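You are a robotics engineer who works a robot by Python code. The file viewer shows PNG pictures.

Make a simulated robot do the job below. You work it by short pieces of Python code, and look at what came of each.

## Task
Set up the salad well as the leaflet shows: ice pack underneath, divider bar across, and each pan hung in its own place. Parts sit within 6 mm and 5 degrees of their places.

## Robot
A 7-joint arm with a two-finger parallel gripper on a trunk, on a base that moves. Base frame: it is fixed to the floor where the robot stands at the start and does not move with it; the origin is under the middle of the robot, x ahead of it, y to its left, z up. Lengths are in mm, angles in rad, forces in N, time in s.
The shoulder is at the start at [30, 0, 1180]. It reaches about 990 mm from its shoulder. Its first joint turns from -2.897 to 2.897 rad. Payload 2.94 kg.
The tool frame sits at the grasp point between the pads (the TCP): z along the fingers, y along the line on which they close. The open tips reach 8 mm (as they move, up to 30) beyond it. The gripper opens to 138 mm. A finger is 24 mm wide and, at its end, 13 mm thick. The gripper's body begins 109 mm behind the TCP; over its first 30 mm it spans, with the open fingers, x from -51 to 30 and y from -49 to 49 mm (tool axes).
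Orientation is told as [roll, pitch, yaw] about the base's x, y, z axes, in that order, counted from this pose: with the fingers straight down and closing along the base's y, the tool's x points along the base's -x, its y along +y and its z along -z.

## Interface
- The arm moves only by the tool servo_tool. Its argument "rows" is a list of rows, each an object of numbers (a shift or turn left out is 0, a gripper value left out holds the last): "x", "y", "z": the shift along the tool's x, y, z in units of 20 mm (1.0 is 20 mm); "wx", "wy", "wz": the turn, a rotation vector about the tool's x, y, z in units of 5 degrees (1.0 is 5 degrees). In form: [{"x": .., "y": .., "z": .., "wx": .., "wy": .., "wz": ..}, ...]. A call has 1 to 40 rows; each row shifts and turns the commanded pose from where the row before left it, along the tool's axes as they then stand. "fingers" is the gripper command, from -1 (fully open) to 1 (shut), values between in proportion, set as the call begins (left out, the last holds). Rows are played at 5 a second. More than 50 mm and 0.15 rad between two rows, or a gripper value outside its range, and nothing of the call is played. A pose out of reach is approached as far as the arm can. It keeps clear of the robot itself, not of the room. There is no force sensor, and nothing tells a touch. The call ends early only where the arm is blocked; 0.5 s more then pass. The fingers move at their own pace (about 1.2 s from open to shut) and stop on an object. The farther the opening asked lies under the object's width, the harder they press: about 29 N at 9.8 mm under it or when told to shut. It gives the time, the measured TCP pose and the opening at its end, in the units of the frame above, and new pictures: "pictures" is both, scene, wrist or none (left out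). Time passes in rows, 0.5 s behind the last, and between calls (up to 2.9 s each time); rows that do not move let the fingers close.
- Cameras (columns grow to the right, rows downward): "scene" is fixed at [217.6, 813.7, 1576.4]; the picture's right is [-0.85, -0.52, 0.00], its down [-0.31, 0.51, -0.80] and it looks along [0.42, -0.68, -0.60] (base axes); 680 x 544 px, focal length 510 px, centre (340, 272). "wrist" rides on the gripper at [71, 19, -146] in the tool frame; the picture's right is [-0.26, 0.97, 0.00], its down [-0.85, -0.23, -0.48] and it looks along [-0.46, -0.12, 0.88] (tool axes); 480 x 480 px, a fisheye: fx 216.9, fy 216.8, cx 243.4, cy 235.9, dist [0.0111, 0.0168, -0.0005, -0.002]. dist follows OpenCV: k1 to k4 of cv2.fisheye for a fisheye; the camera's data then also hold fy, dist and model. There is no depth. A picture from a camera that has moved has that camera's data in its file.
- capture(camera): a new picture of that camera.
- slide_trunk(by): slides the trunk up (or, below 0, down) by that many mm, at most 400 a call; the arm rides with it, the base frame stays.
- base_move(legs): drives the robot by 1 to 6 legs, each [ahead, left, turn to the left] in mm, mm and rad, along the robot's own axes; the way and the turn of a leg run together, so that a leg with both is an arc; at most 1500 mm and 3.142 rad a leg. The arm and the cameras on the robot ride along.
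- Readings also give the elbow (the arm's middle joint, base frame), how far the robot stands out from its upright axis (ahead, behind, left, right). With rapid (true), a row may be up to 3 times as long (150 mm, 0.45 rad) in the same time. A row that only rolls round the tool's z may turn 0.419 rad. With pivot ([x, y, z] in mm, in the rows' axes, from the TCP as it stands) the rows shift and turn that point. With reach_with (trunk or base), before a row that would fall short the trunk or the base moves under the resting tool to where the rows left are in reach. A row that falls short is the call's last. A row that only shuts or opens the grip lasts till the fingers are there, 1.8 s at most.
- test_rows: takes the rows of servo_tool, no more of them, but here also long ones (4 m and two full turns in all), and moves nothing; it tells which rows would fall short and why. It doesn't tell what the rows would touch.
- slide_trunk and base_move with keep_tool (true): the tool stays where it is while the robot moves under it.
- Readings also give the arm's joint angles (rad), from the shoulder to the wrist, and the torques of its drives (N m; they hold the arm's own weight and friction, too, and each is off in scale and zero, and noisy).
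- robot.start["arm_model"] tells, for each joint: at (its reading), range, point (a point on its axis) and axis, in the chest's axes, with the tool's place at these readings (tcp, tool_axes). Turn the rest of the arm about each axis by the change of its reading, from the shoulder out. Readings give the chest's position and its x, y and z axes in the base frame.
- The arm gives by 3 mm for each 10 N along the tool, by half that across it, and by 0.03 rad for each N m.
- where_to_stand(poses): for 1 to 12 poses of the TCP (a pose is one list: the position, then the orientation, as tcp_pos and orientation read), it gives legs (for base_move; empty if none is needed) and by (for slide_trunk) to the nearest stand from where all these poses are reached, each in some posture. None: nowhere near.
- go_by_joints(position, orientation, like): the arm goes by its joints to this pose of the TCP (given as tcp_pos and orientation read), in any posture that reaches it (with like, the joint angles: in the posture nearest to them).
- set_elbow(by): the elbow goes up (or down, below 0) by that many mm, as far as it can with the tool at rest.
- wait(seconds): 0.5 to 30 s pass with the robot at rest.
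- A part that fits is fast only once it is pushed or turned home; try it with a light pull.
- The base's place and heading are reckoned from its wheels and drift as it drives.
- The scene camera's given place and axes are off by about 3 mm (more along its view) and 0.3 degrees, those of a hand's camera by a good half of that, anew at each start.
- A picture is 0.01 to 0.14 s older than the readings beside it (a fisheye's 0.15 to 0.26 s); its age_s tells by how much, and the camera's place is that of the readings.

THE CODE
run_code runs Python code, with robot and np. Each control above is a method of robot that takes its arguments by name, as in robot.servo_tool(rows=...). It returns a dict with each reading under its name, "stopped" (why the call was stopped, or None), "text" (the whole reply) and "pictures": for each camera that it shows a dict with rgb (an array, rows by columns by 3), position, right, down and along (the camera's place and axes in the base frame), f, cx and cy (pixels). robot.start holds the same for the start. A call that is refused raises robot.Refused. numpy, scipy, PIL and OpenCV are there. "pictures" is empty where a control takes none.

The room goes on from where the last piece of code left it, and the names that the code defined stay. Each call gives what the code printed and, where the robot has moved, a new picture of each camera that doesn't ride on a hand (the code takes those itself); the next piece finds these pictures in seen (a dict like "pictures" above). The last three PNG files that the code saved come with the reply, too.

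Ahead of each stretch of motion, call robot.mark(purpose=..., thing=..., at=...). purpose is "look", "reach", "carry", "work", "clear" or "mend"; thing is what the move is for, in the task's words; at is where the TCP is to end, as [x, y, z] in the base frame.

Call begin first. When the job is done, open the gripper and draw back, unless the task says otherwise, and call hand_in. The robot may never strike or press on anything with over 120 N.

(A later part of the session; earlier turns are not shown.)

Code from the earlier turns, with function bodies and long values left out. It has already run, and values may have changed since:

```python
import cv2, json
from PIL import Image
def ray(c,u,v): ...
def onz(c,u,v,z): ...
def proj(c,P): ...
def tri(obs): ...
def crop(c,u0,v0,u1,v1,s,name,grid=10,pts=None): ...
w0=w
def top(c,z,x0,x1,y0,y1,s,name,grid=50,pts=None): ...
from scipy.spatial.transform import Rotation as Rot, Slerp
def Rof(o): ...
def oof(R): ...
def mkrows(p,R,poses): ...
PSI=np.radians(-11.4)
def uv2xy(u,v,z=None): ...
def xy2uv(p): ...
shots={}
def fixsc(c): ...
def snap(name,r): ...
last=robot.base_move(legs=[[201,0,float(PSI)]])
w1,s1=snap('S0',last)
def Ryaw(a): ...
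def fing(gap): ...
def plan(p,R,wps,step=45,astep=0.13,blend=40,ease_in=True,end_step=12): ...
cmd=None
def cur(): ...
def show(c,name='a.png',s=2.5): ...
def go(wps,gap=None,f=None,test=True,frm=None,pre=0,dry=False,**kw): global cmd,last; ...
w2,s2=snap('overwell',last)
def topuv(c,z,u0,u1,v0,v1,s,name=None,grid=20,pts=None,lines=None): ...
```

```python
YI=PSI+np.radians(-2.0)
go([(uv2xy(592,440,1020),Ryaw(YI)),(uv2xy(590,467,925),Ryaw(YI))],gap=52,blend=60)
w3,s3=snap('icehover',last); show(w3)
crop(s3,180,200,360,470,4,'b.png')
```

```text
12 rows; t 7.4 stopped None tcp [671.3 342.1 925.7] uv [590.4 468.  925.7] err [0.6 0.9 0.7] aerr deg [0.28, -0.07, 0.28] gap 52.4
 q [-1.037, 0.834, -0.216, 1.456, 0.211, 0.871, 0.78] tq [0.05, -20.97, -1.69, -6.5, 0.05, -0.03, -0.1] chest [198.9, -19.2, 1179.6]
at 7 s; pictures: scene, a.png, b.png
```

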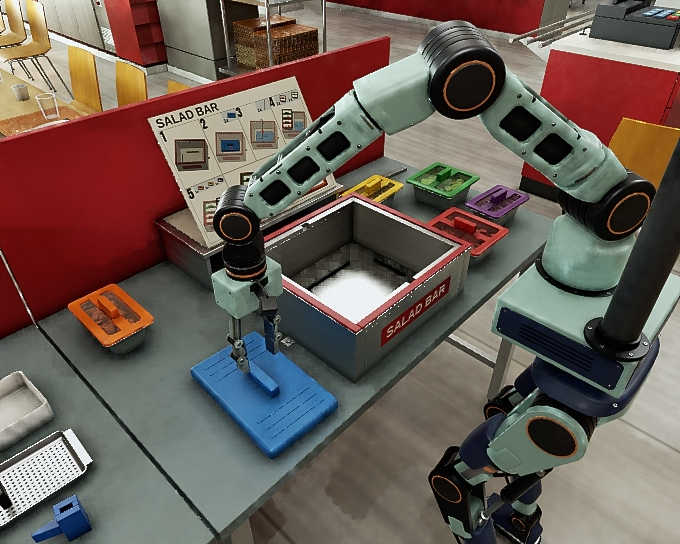

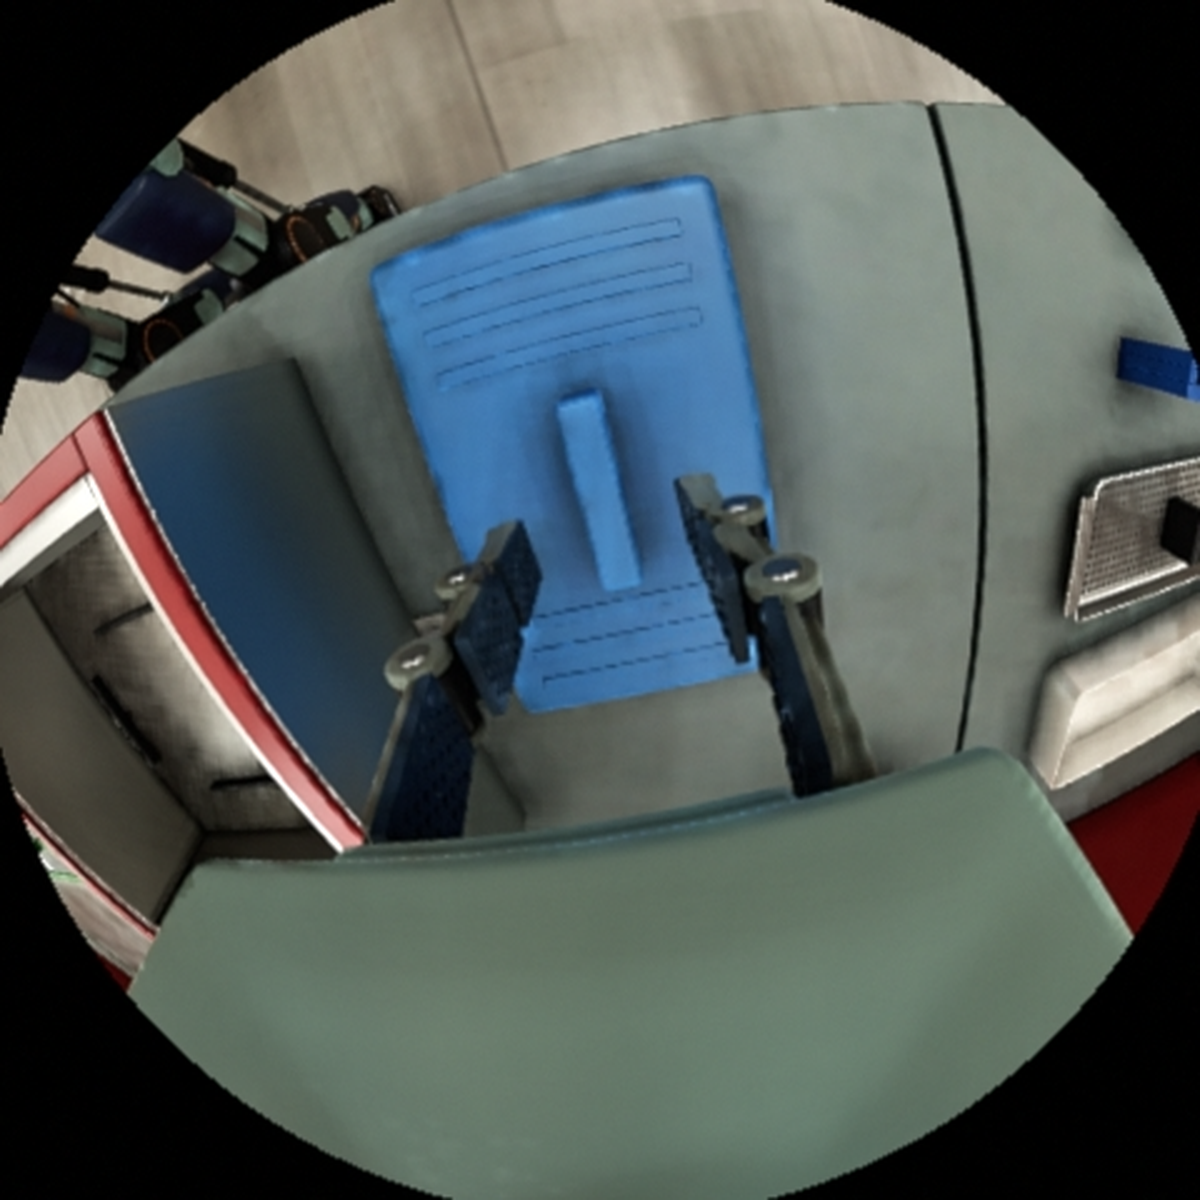

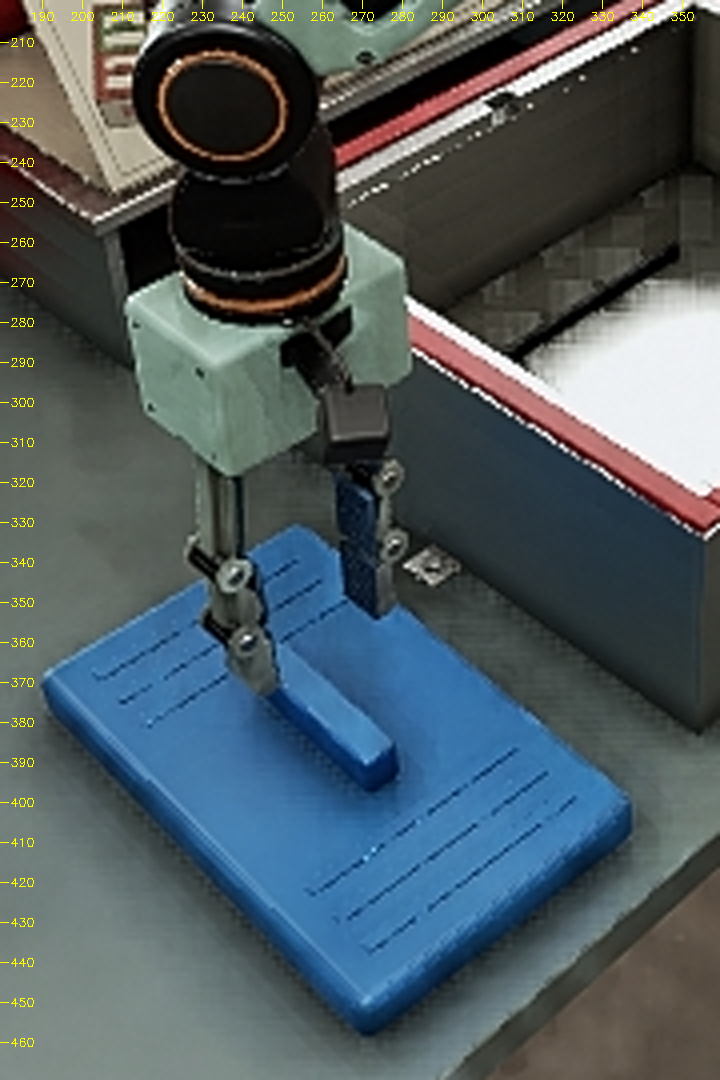

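```python
crop(w3,175,140,335,300,8,'a.png')
crop(w2,350,60,440,200,8,'b.png')
_=topuv(w3,826,440,760,360,580,4,'c.png')
```

```text
at 7 s; pictures: a.png, b.png, c.png
```

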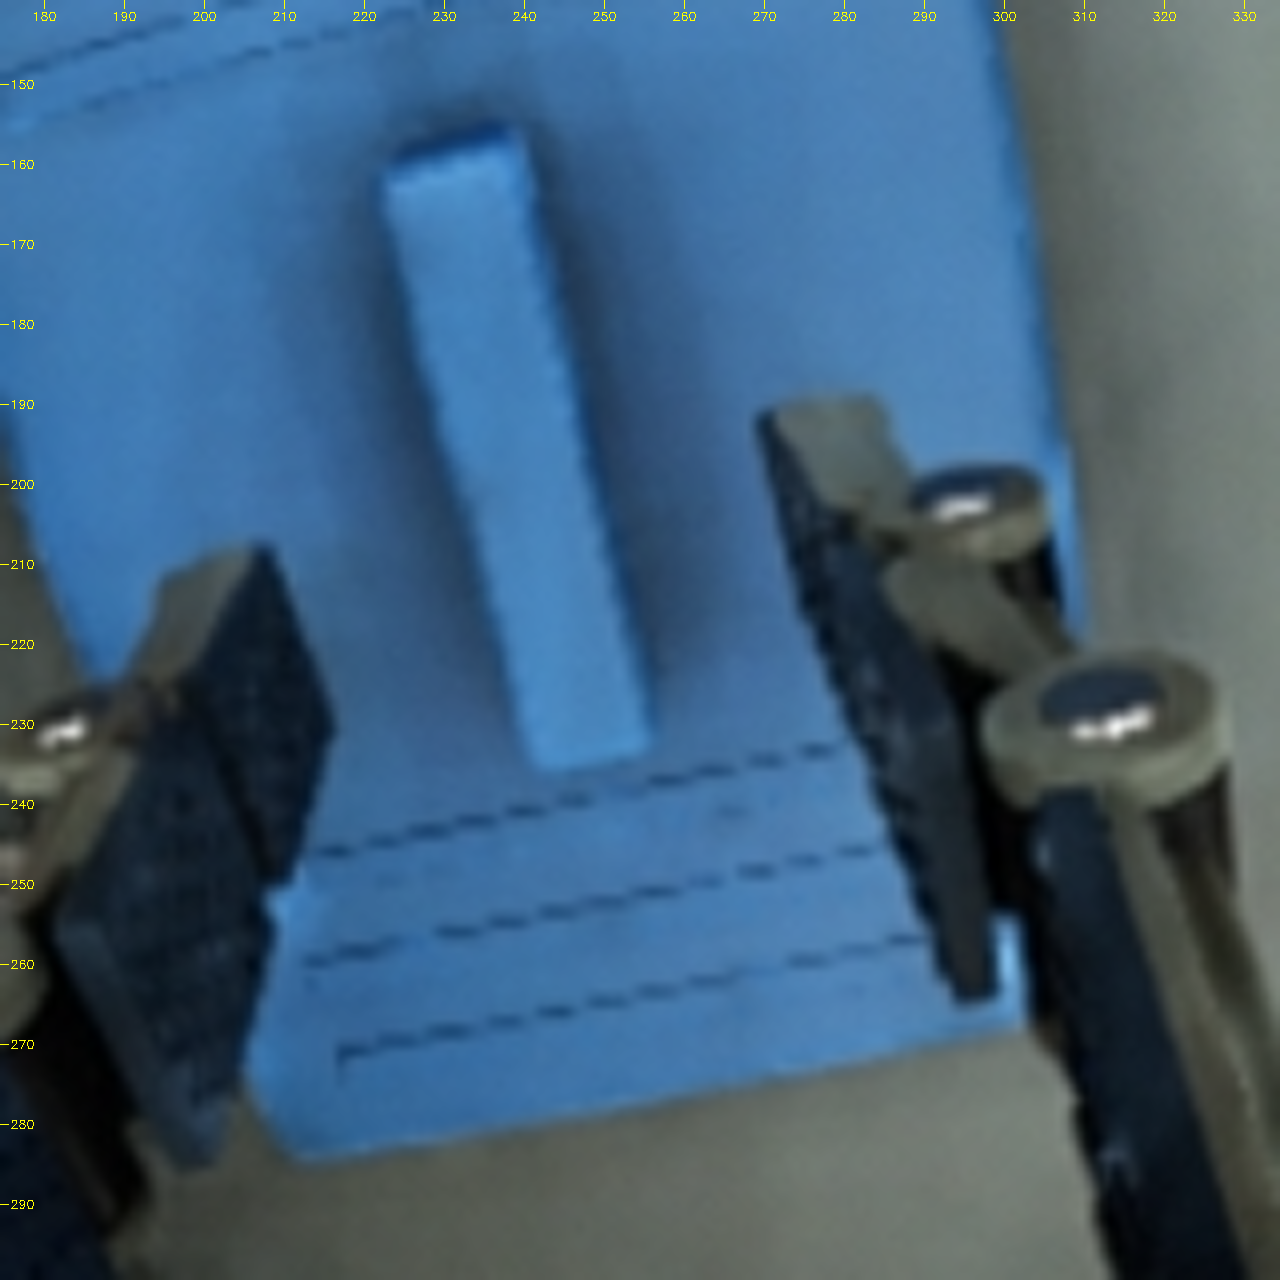

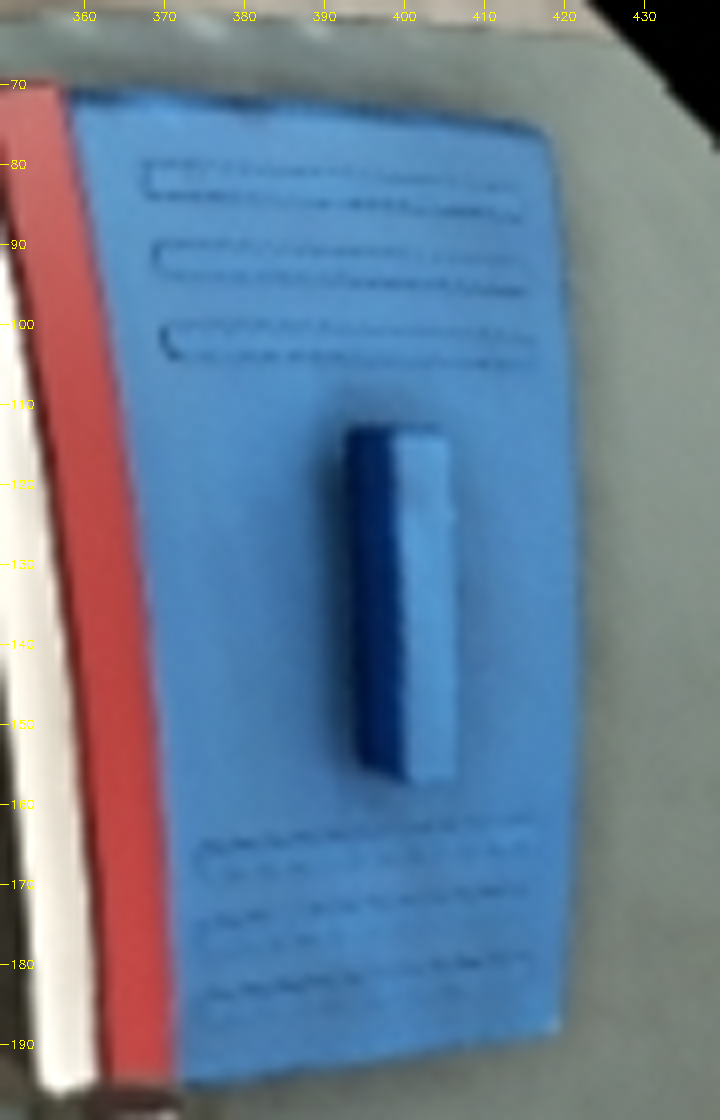

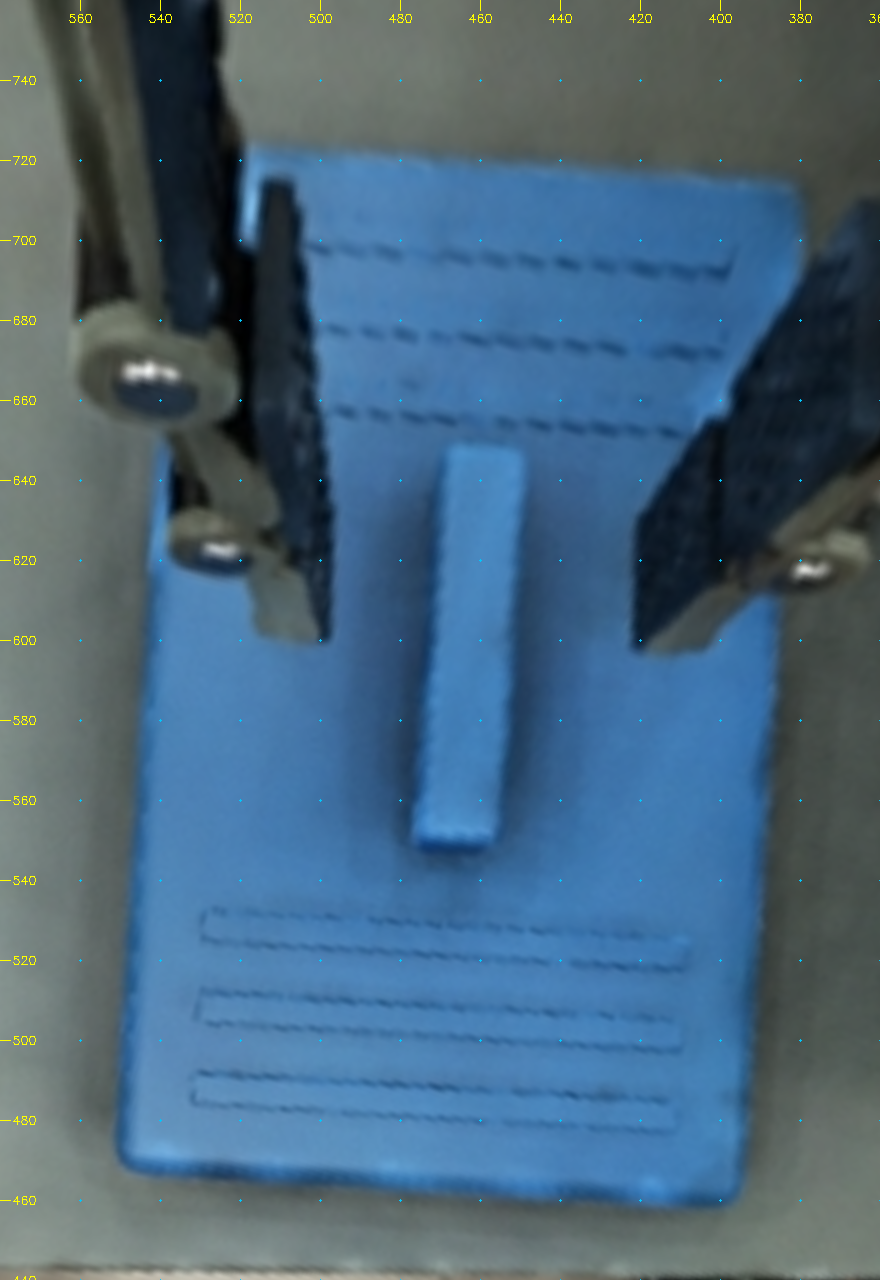

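```python
def T(obs,name=''):
    P,r=tri(obs); print(name,xy2uv(P),r); return P
T([(w3,222,161.5),(w2,398.8,113.3)],'h front R top')
T([(w3,240,157.5),(w2,405.7,113.6)],'h front L top')
T([(w3,240.5,236.3),(w2,400.2,157.6)],'h back R top')
T([(w3,256,233.5),(w2,406.6,157)],'h back L top')
T([(w3,223,158.5),(w2,392.5,113)],'h front R bot')
def px(c,u,v,z): return proj(c,uv2xy(u,v,z))
a=px(w3,484,532,826); T([(w3,*a),(w2,414.7,86.8)],'rib FL')
a=px(w3,477.3,412,826); T([(w3,*a),(w2,367.3,79.8)],'rib FR')
a=px(w3,525.5,408,826); T([(w3,*a),(w2,370.5,104.3)],'rib3 R')
def totool(sh):
    c=dict(sh['w']); R=sh['R']; p=sh['p']
    c['position']=R.T@(c['position']-p)
    for k in('right','down','along'): c[k]=R.T@c[k]
    return c
for n in shots: 
    ct=totool(shots[n]); print(n,ct['position'],ct['along'].round(4).tolist(),ct['right'].round(4).tolist())
ct=totool(shots['icehover'])
for z in (10,15,20,25,28,30):
    print(z,onz(ct,207.5,207.5,z),onz(ct,216.3,231,z),onz(ct,269,191.3,z))
# scene view of the tips
sh=shots['icehover']
for z in (20,25,30):
    print(z,[proj(s3,sh['p']+sh['R']@np.array([x,y,z])) for x,y in ((12,-26.2),(-12,-26.2),(12,39),(12,26.2))])
crop(s3,215,310,295,400,12,'a.png')
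```

```text
h front R top [546.3 459.9 852.2] [[-0.1, -0.2], [0.0, 0.1]]
h front L top [547.9 478.3 851.8] [[-0.1, -0.3], [0.1, 0.2]]
h back R top [633.4 452.7 854.8] [[0.3, 0.6], [-0.2, -0.3]]
h back L top [634.6 470.5 854.7] [[0.1, 0.3], [-0.1, -0.1]]
h front R bot [545.8 459.3 832.1] [[-0.1, -0.2], [0.0, 0.1]]
rib FL [488.7 530.4 833.2] [[0.7, 3.3], [0.0, -1.7]]
rib FR [477.2 412.9 829. ] [[-0.2, -0.5], [0.0, 0.3]]
rib3 R [525.3 409.4 830.3] [[-0.0, -0.1], [0.0, 0.1]]
start [  70.3   20.9 -145.9] [-0.4582, -0.1247, 0.8801] [-0.2635, 0.9647, -0.0005]
S0 [  69.3   18.5 -146. ] [-0.4578, -0.1232, 0.8805] [-0.2596, 0.9657, 0.0001]
overwell [  71.1   19.8 -145.4] [-0.4618, -0.1262, 0.878] [-0.2619, 0.9651, 0.001]
icehover [  70.6   20.  -146.3] [-0.4596, -0.1264, 0.8791] [-0.264, 0.9645, 0.0006]
10 [ 20.4 -22.7  10. ] [ -0.9 -22.5  10. ] [20.5 26.1 10. ]
15 [ 18.8 -24.1  15. ] [ -3.2 -23.9  15. ] [18.9 26.3 15. ]
20 [ 17.2 -25.4  20. ] [ -5.5 -25.3  20. ] [17.3 26.5 20. ]
25 [ 15.6 -26.8  25. ] [ -7.8 -26.6  25. ] [15.7 26.7 25. ]
28 [ 14.7 -27.6  28. ] [ -9.1 -27.4  28. ] [14.8 26.8 28. ]
30 [ 14.  -28.2  30. ] [-10.1 -28.   30. ] [14.1 26.9 30. ]
20 [array([275.6, 351.8]), array([267.1, 345.2]), array([246.5, 371.3]), array([252.4, 367.3])]
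25 [array([275.8, 353.8]), array([267.4, 347.1]), array([246.8, 373.2]), array([252.7, 369.3])]
30 [array([276. , 355.7]), array([267.6, 349. ]), array([247.1, 375.2]), array([253. , 371.2])]
at 7 s; pictures: a.png
```

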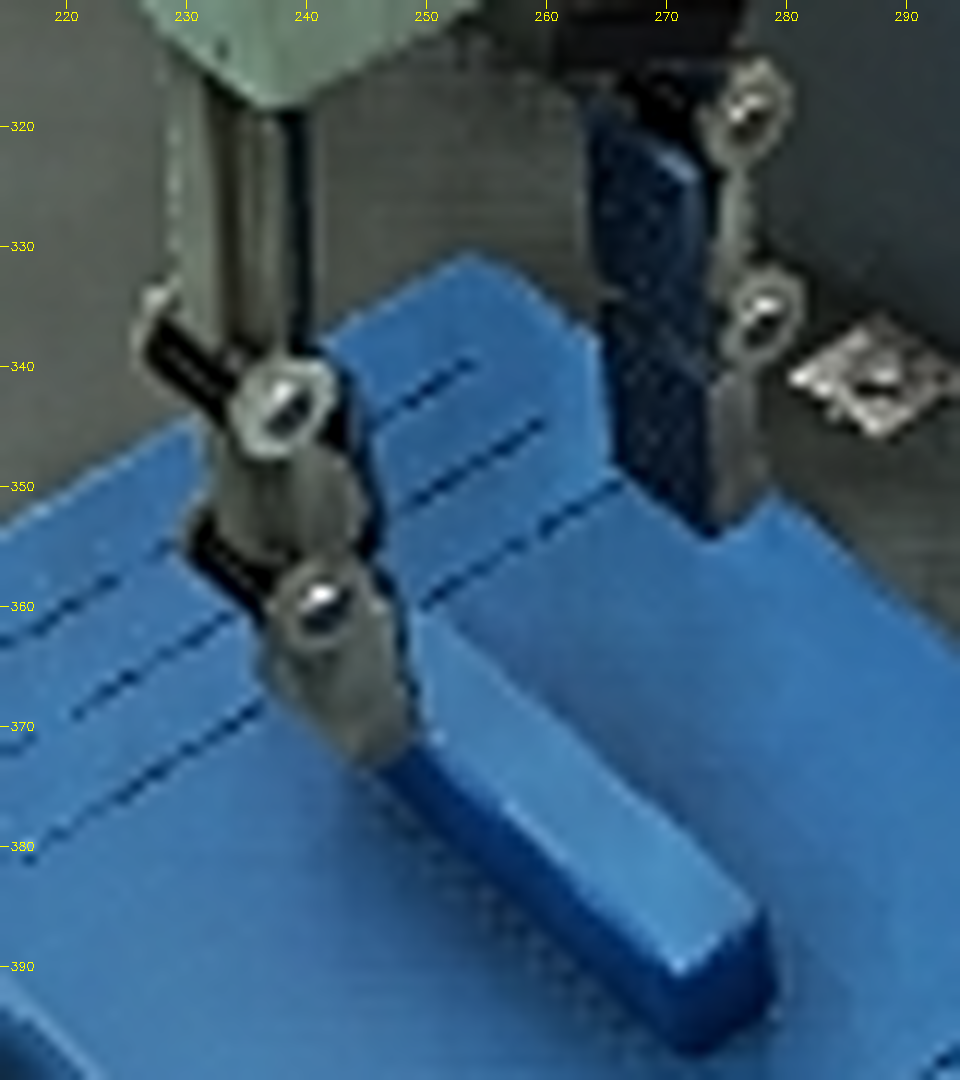

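```python
def grip(f=None,gap=None):
    global last
    last=robot.servo_tool(rows=[dict(x=0.0)],fingers=f if f is not None else fing(gap))
    p,R=cur(); print('grip t',last['time_s'],'gap',last['finger_gap'],'uv',xy2uv(p),'stopped',last['stopped'],'tq',last['joint torques'])
YI=PSI+np.radians(-3.7)
robot.mark(purpose='reach',thing='ice pack',at=uv2xy(592.5,465.3,863).tolist())
go([(uv2xy(592.5,465.3,863),Ryaw(YI))],frm=cmd,step=30,end_step=7)
w4,s4=snap('icedown',last)
grip(1.0)
w5,s5=snap('icegrip',last); show(w5)
crop(s5,200,310,320,430,8,'b.png')
```

```text
5 rows; t 8.8 stopped None tcp [673.4 338.4 863.4] uv [593.2 464.8 863.4] err [ 0.6 -0.6  0.4] aerr deg [0.04, 0.17, 0.32] gap 52.4
 q [-1.019, 0.946, -0.199, 1.445, 0.234, 0.773, 0.789] tq [-0.21, -20.94, -1.66, -6.51, 0.01, -0.04, -0.01] chest [198.9, -19.2, 1179.6]
grip t 9.5 gap 20.0 uv [593.2 464.8 863.2] stopped None tq [0.06, -21.77, -1.38, -6.29, 0.19, -0.16, -0.09]
at 10 s; pictures: scene, a.png, b.png
```

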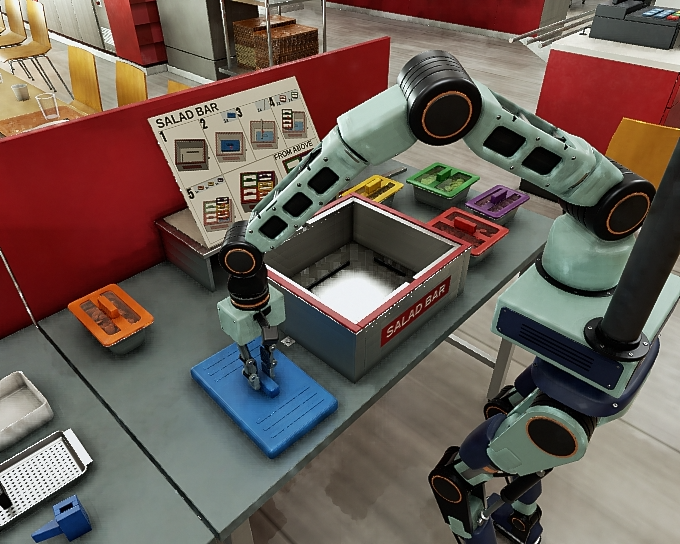

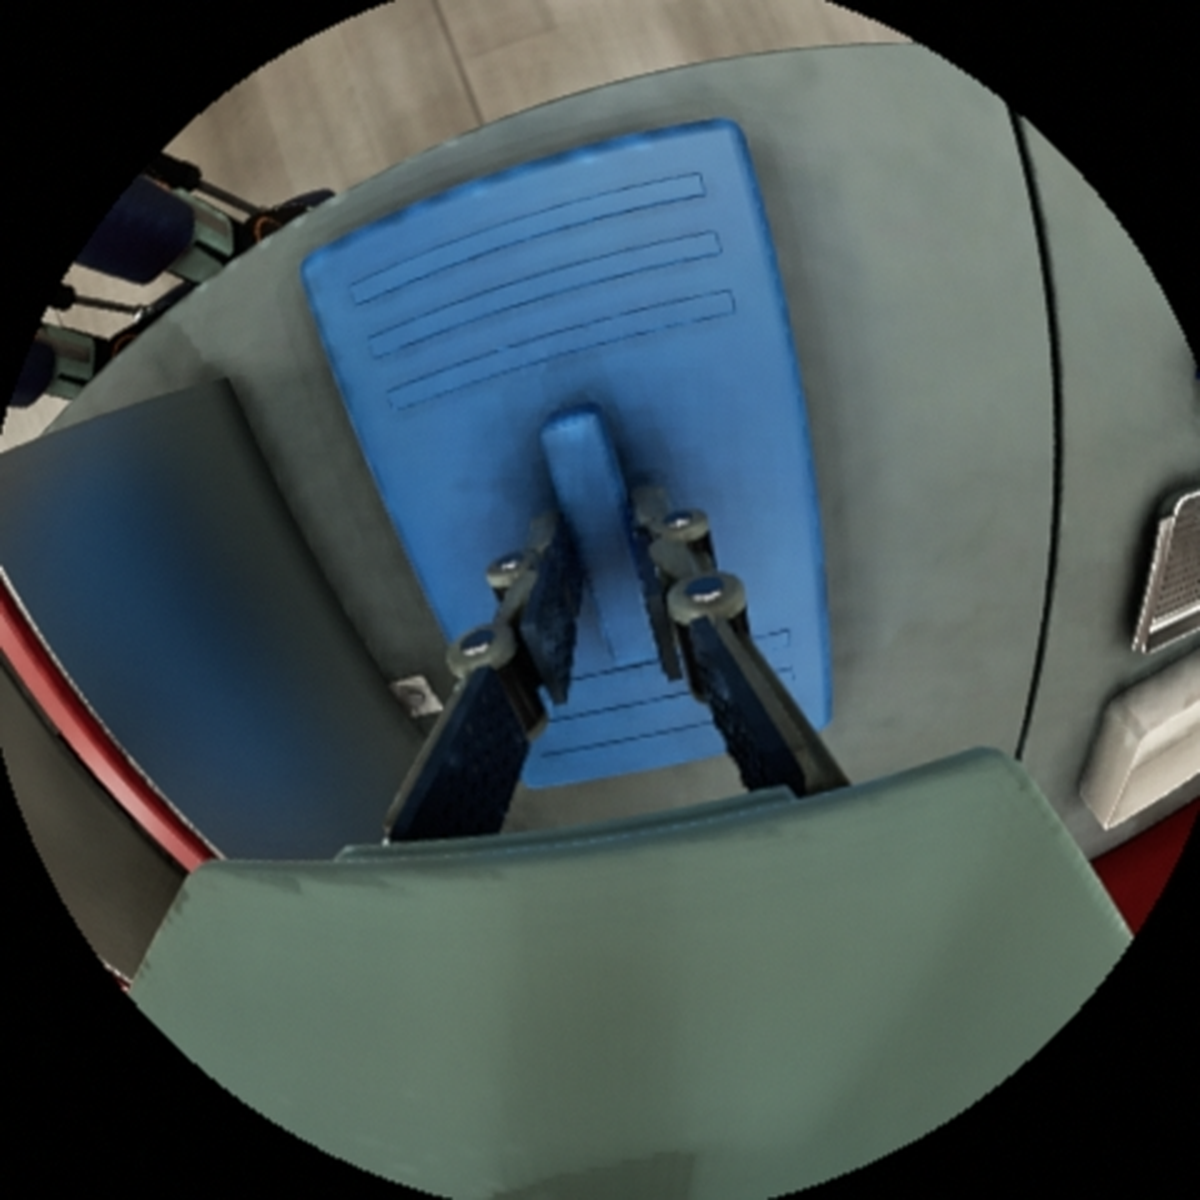

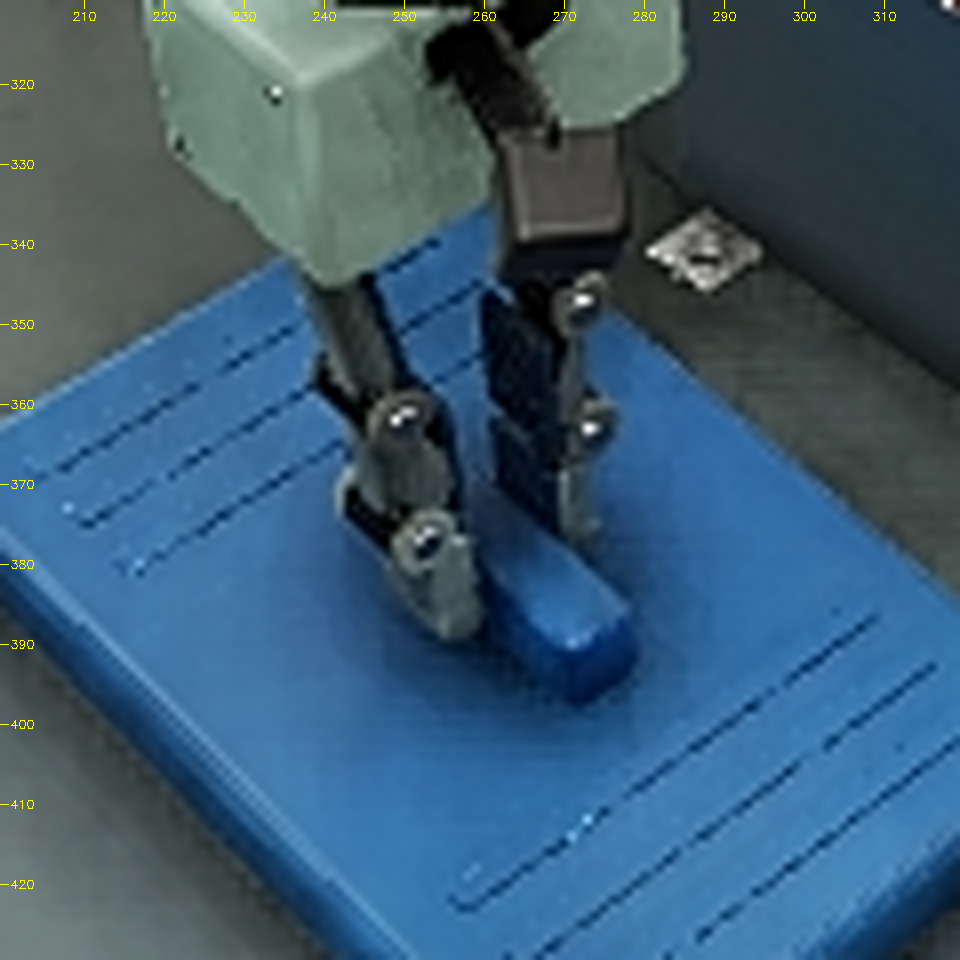

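```python
YW=PSI+np.radians(-0.6)
robot.mark(purpose='carry',thing='ice pack',at=uv2xy(657,132,868).tolist())
go([(uv2xy(592.5,465.3,1045),Ryaw(YI)),(uv2xy(657,132,1045),Ryaw(YW+np.pi/2)),(uv2xy(657,132,900),Ryaw(YW+np.pi/2))],frm=cmd,step=42,blend=55,end_step=10)
w6,s6=snap('icein',last); show(w6)
```

```text
23 rows; t 14.5 stopped None tcp [670.4  -1.4 898.2] uv [657.5 131.1 898.2] err [ 0.3 -0.9 -1.8] aerr deg [0.25, 0.06, 0.09] gap 0.0
 q [-0.29, 0.613, -0.04, 1.995, 0.054, 0.536, -1.356] tq [0.08, -16.72, -0.52, -4.95, -0.05, 0.1, -0.03] chest [199.0, -19.1, 1179.7]
at 15 s; pictures: scene, a.png
```

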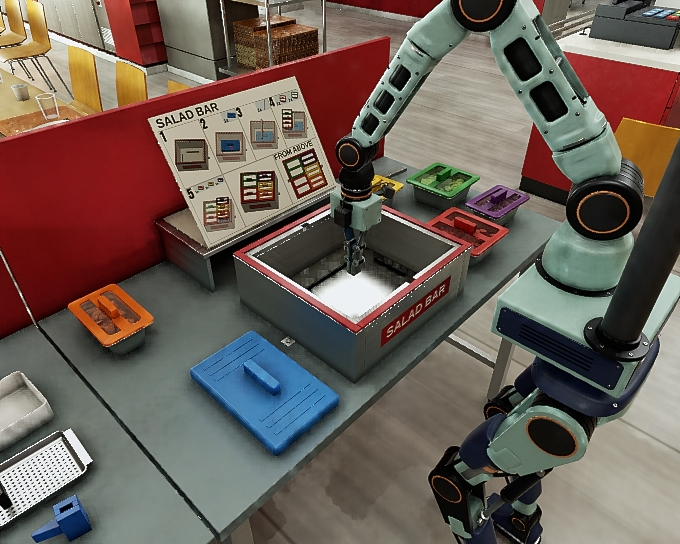

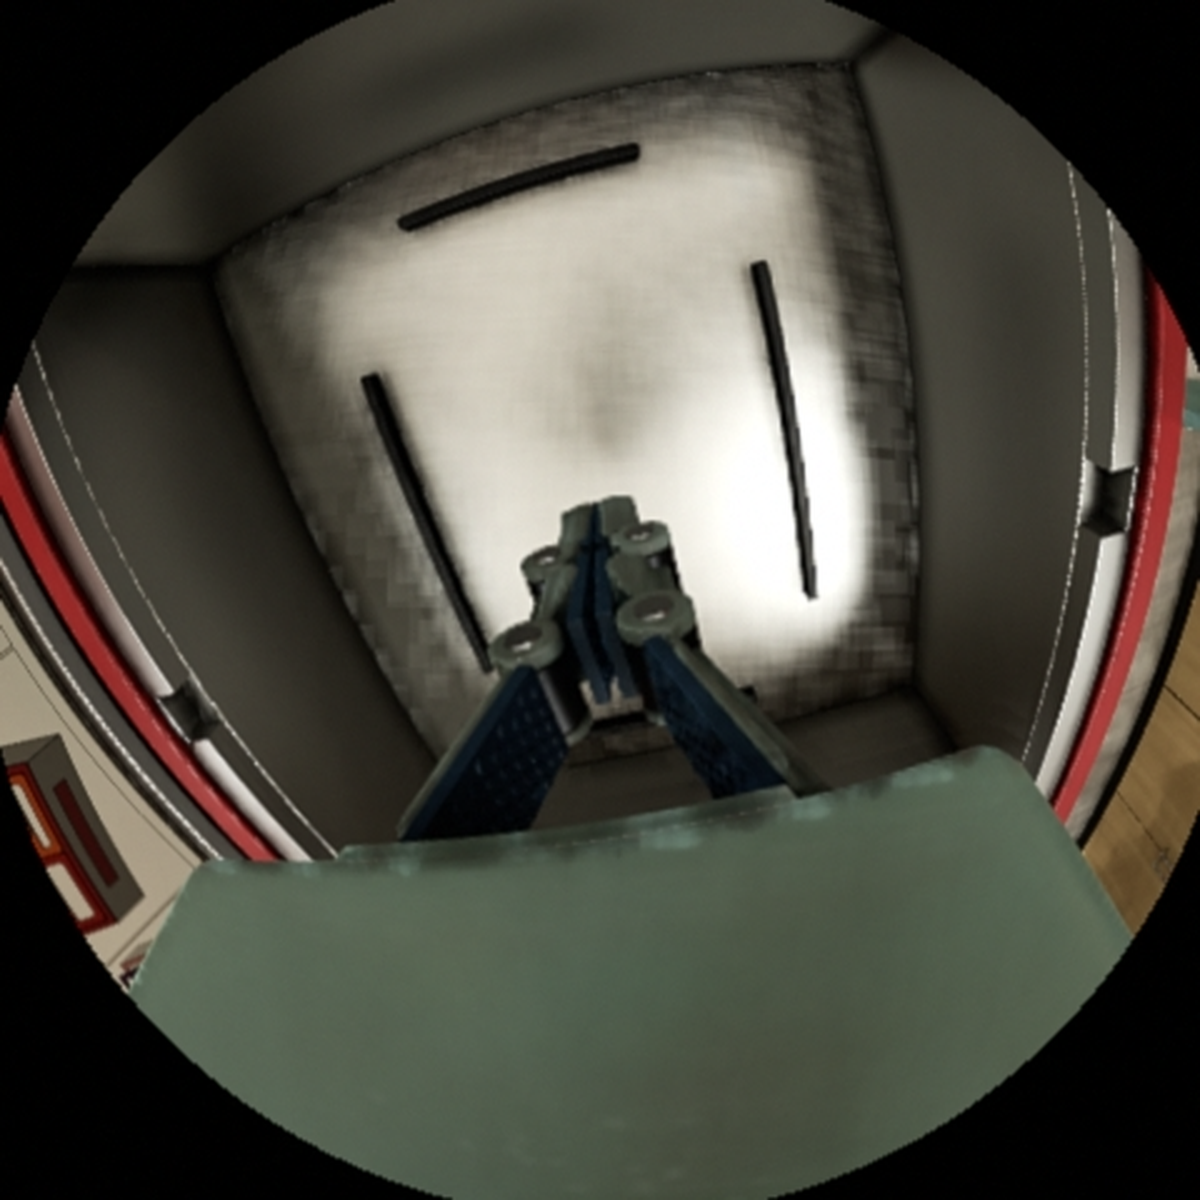

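```python
def side(cs,box,s,name):
    ims=[]
    for c in cs:
        crop(c,*box,s,'tmp.jpg'); ims.append(np.array(Image.open('tmp.jpg')))
    Image.fromarray(np.hstack(ims)).save(name)
side([w4,w5,w6],(180,150,310,300),4,'a.png')
side([s4,s5],(225,335,295,405),10,'b.png')
A=topuv(s1,830,430,760,350,590,2.5); B=topuv(s6,830,430,760,350,590,2.5)
Image.fromarray(np.hstack([A,B])).save('c.png')
print(w4['age_s'],w5['age_s'],s5['age_s'])
print(last['text'])
```

```text
0.227 0.212 0.049
time_s: 14.5
tcp_pos: [670.4, -1.4, 898.2]
orientation: [0.002, -0.004, 1.363]
finger_gap: 0.0
joint angles: [-0.29, 0.613, -0.04, 1.995, 0.054, 0.536, -1.356]
joint torques: [0.08, -16.72, -0.52, -4.95, -0.05, 0.1, -0.03]
elbow: [462.6, -5.7, 1457.1]
joints allow a turn about the tool's z of: [5.236, -2.618]
trunk travel left (down, up): [-400.0, 54.0]
robot x, y, heading: [198.3, -20.8, -0.202]
stands out: [506.0, 283.0, 283.0, 283.0]
chest position: [199.0, -19.1, 1179.7]
chest axes: [[0.9793, -0.2024, 0.0], [0.2024, 0.9793, 0.0], [0.0, 0.0, 1.0]]
at 15 s; pictures: a.png, b.png, c.png
```

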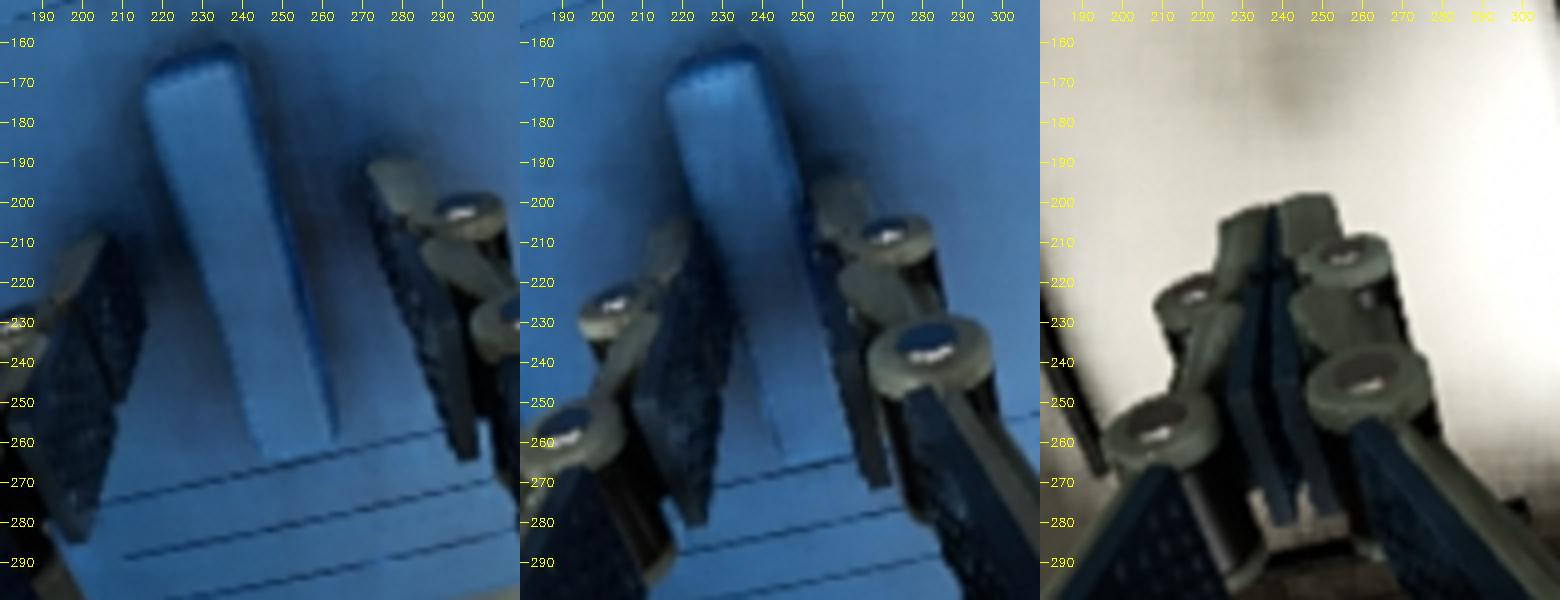

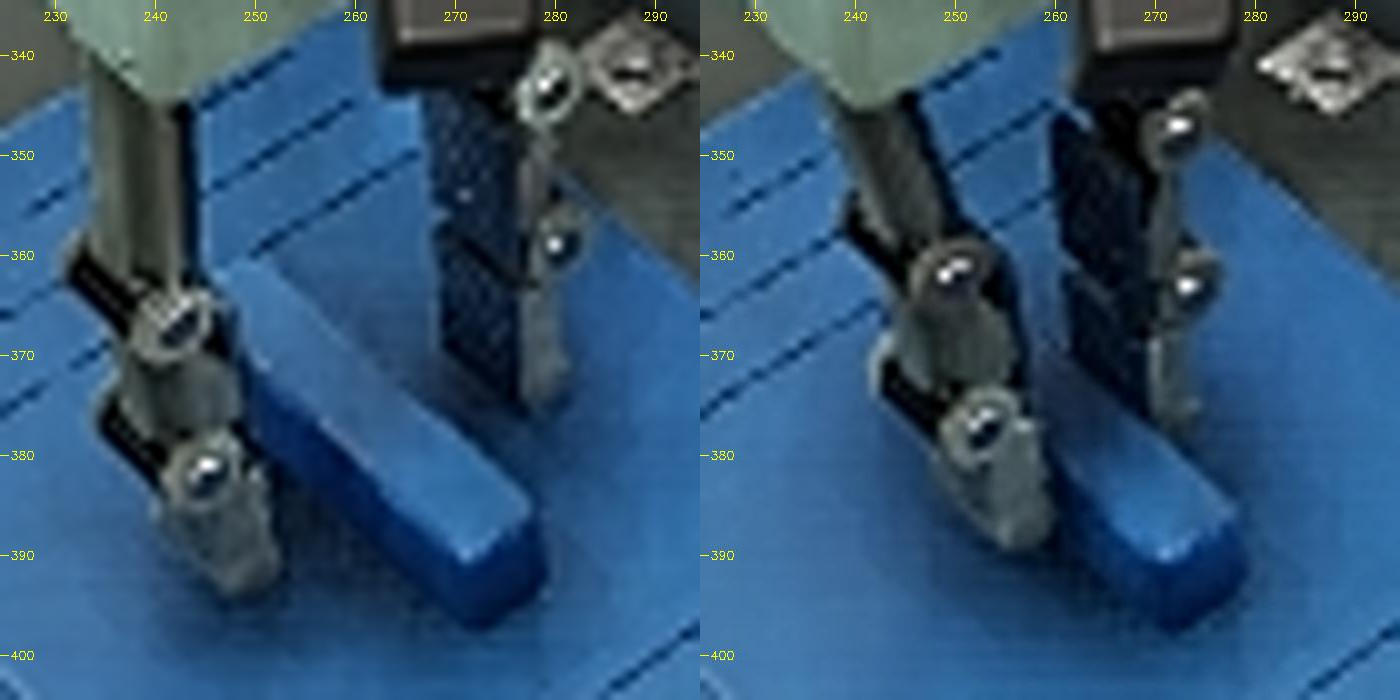

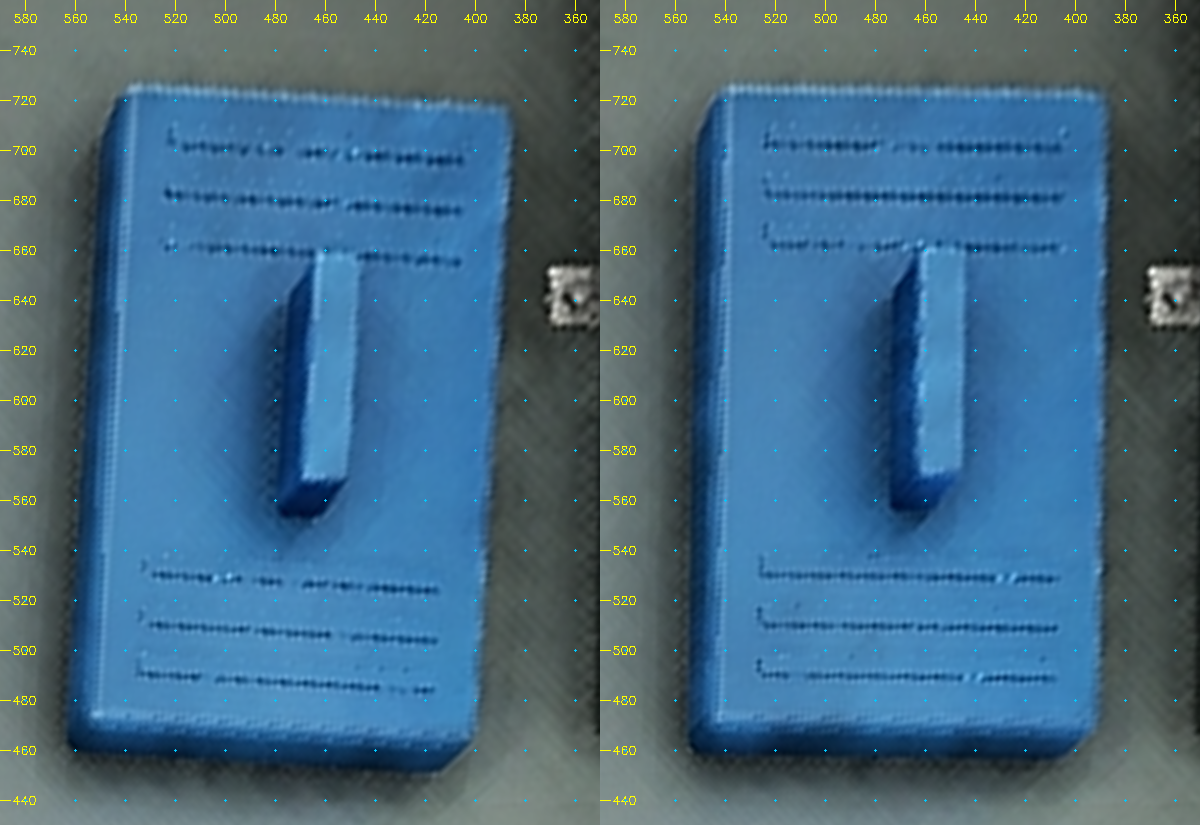

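```python
crop(w6,400,150,480,250,10,'a.png',grid=10)
crop(w6,35,240,125,330,10,'b.png',grid=10)
crop(w0,140,170,350,290,6,'c.png',grid=10)
```

```text
at 15 s; pictures: a.png, b.png, c.png
```

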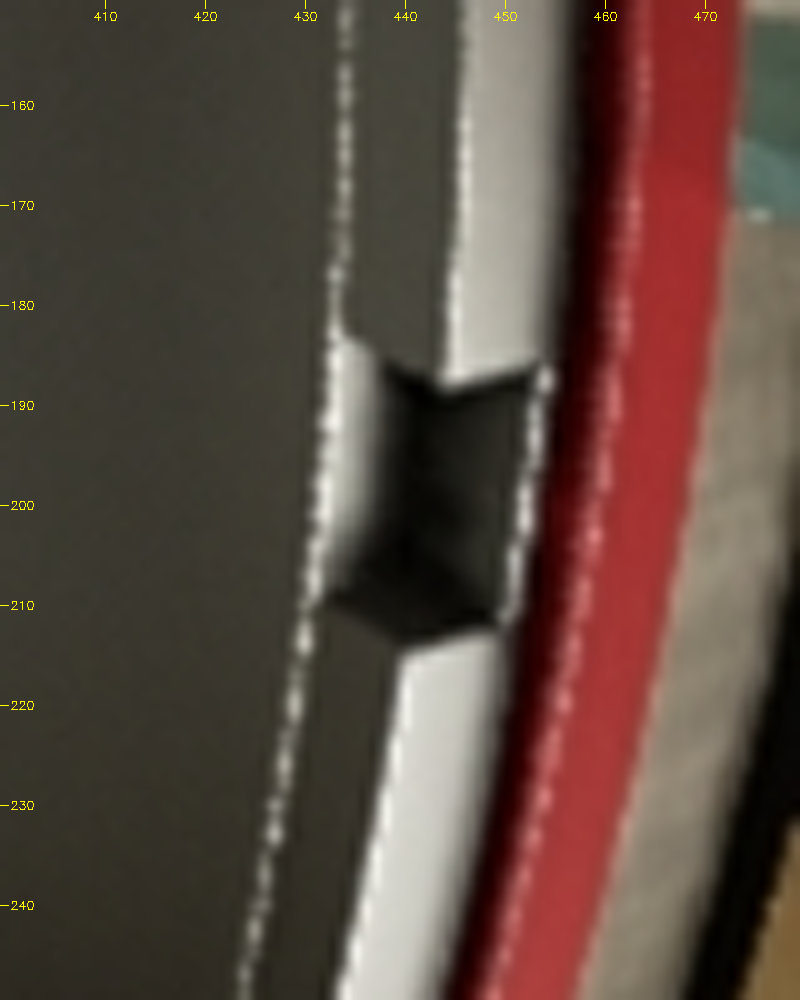

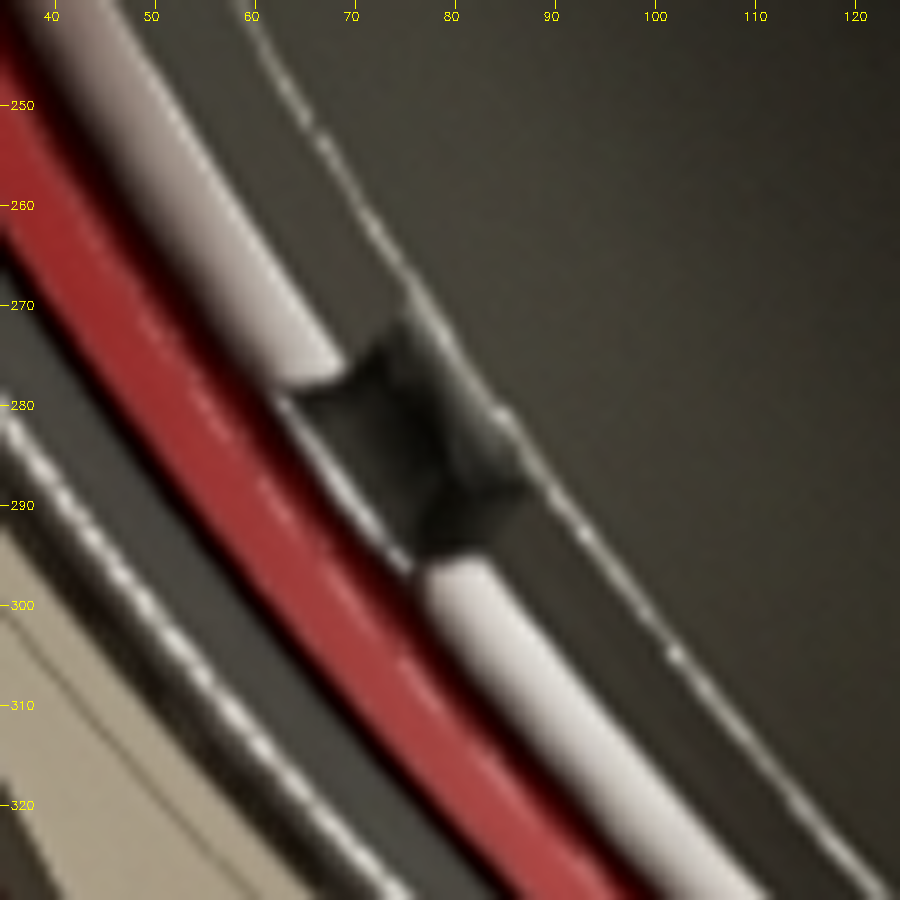

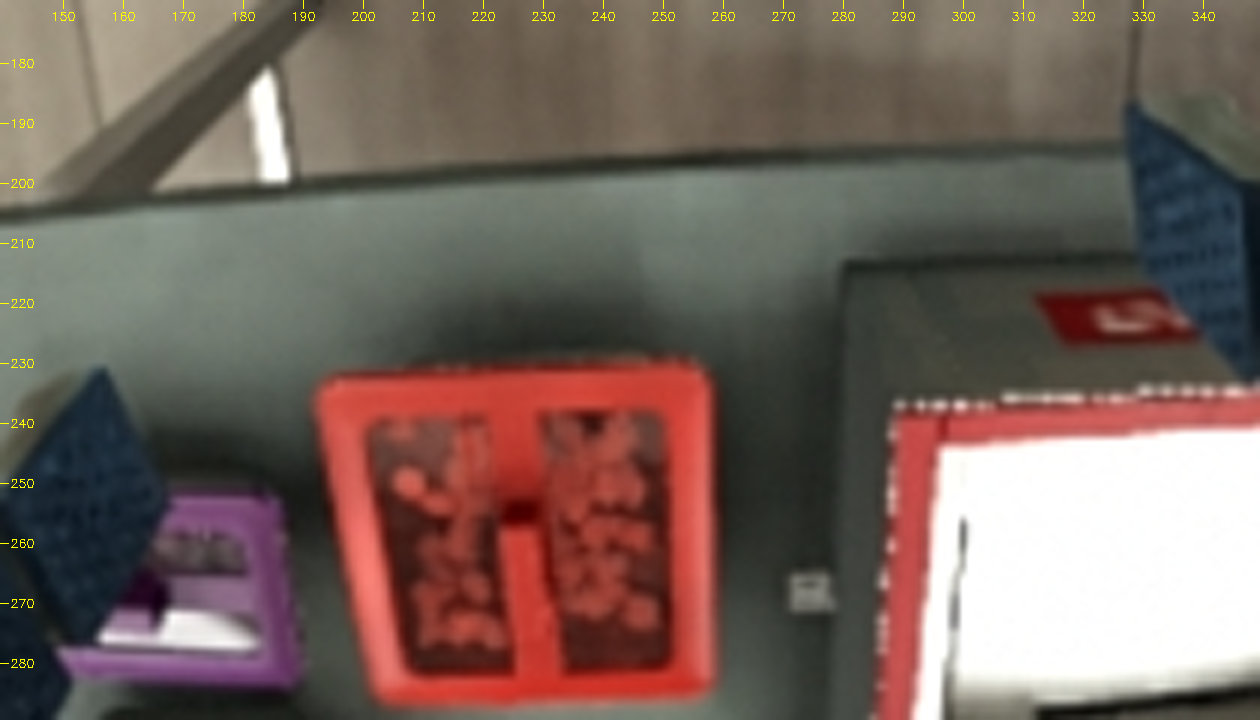

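```python
_=topuv(w6,808,490,830,-50,310,3.5,'a.png')
_=topuv(w6,932,460,860,30,230,3,'b.png')
_=topuv(w2,932,460,860,30,230,3,'c.png')
```

```text
at 15 s; pictures: a.png, b.png, c.png
```

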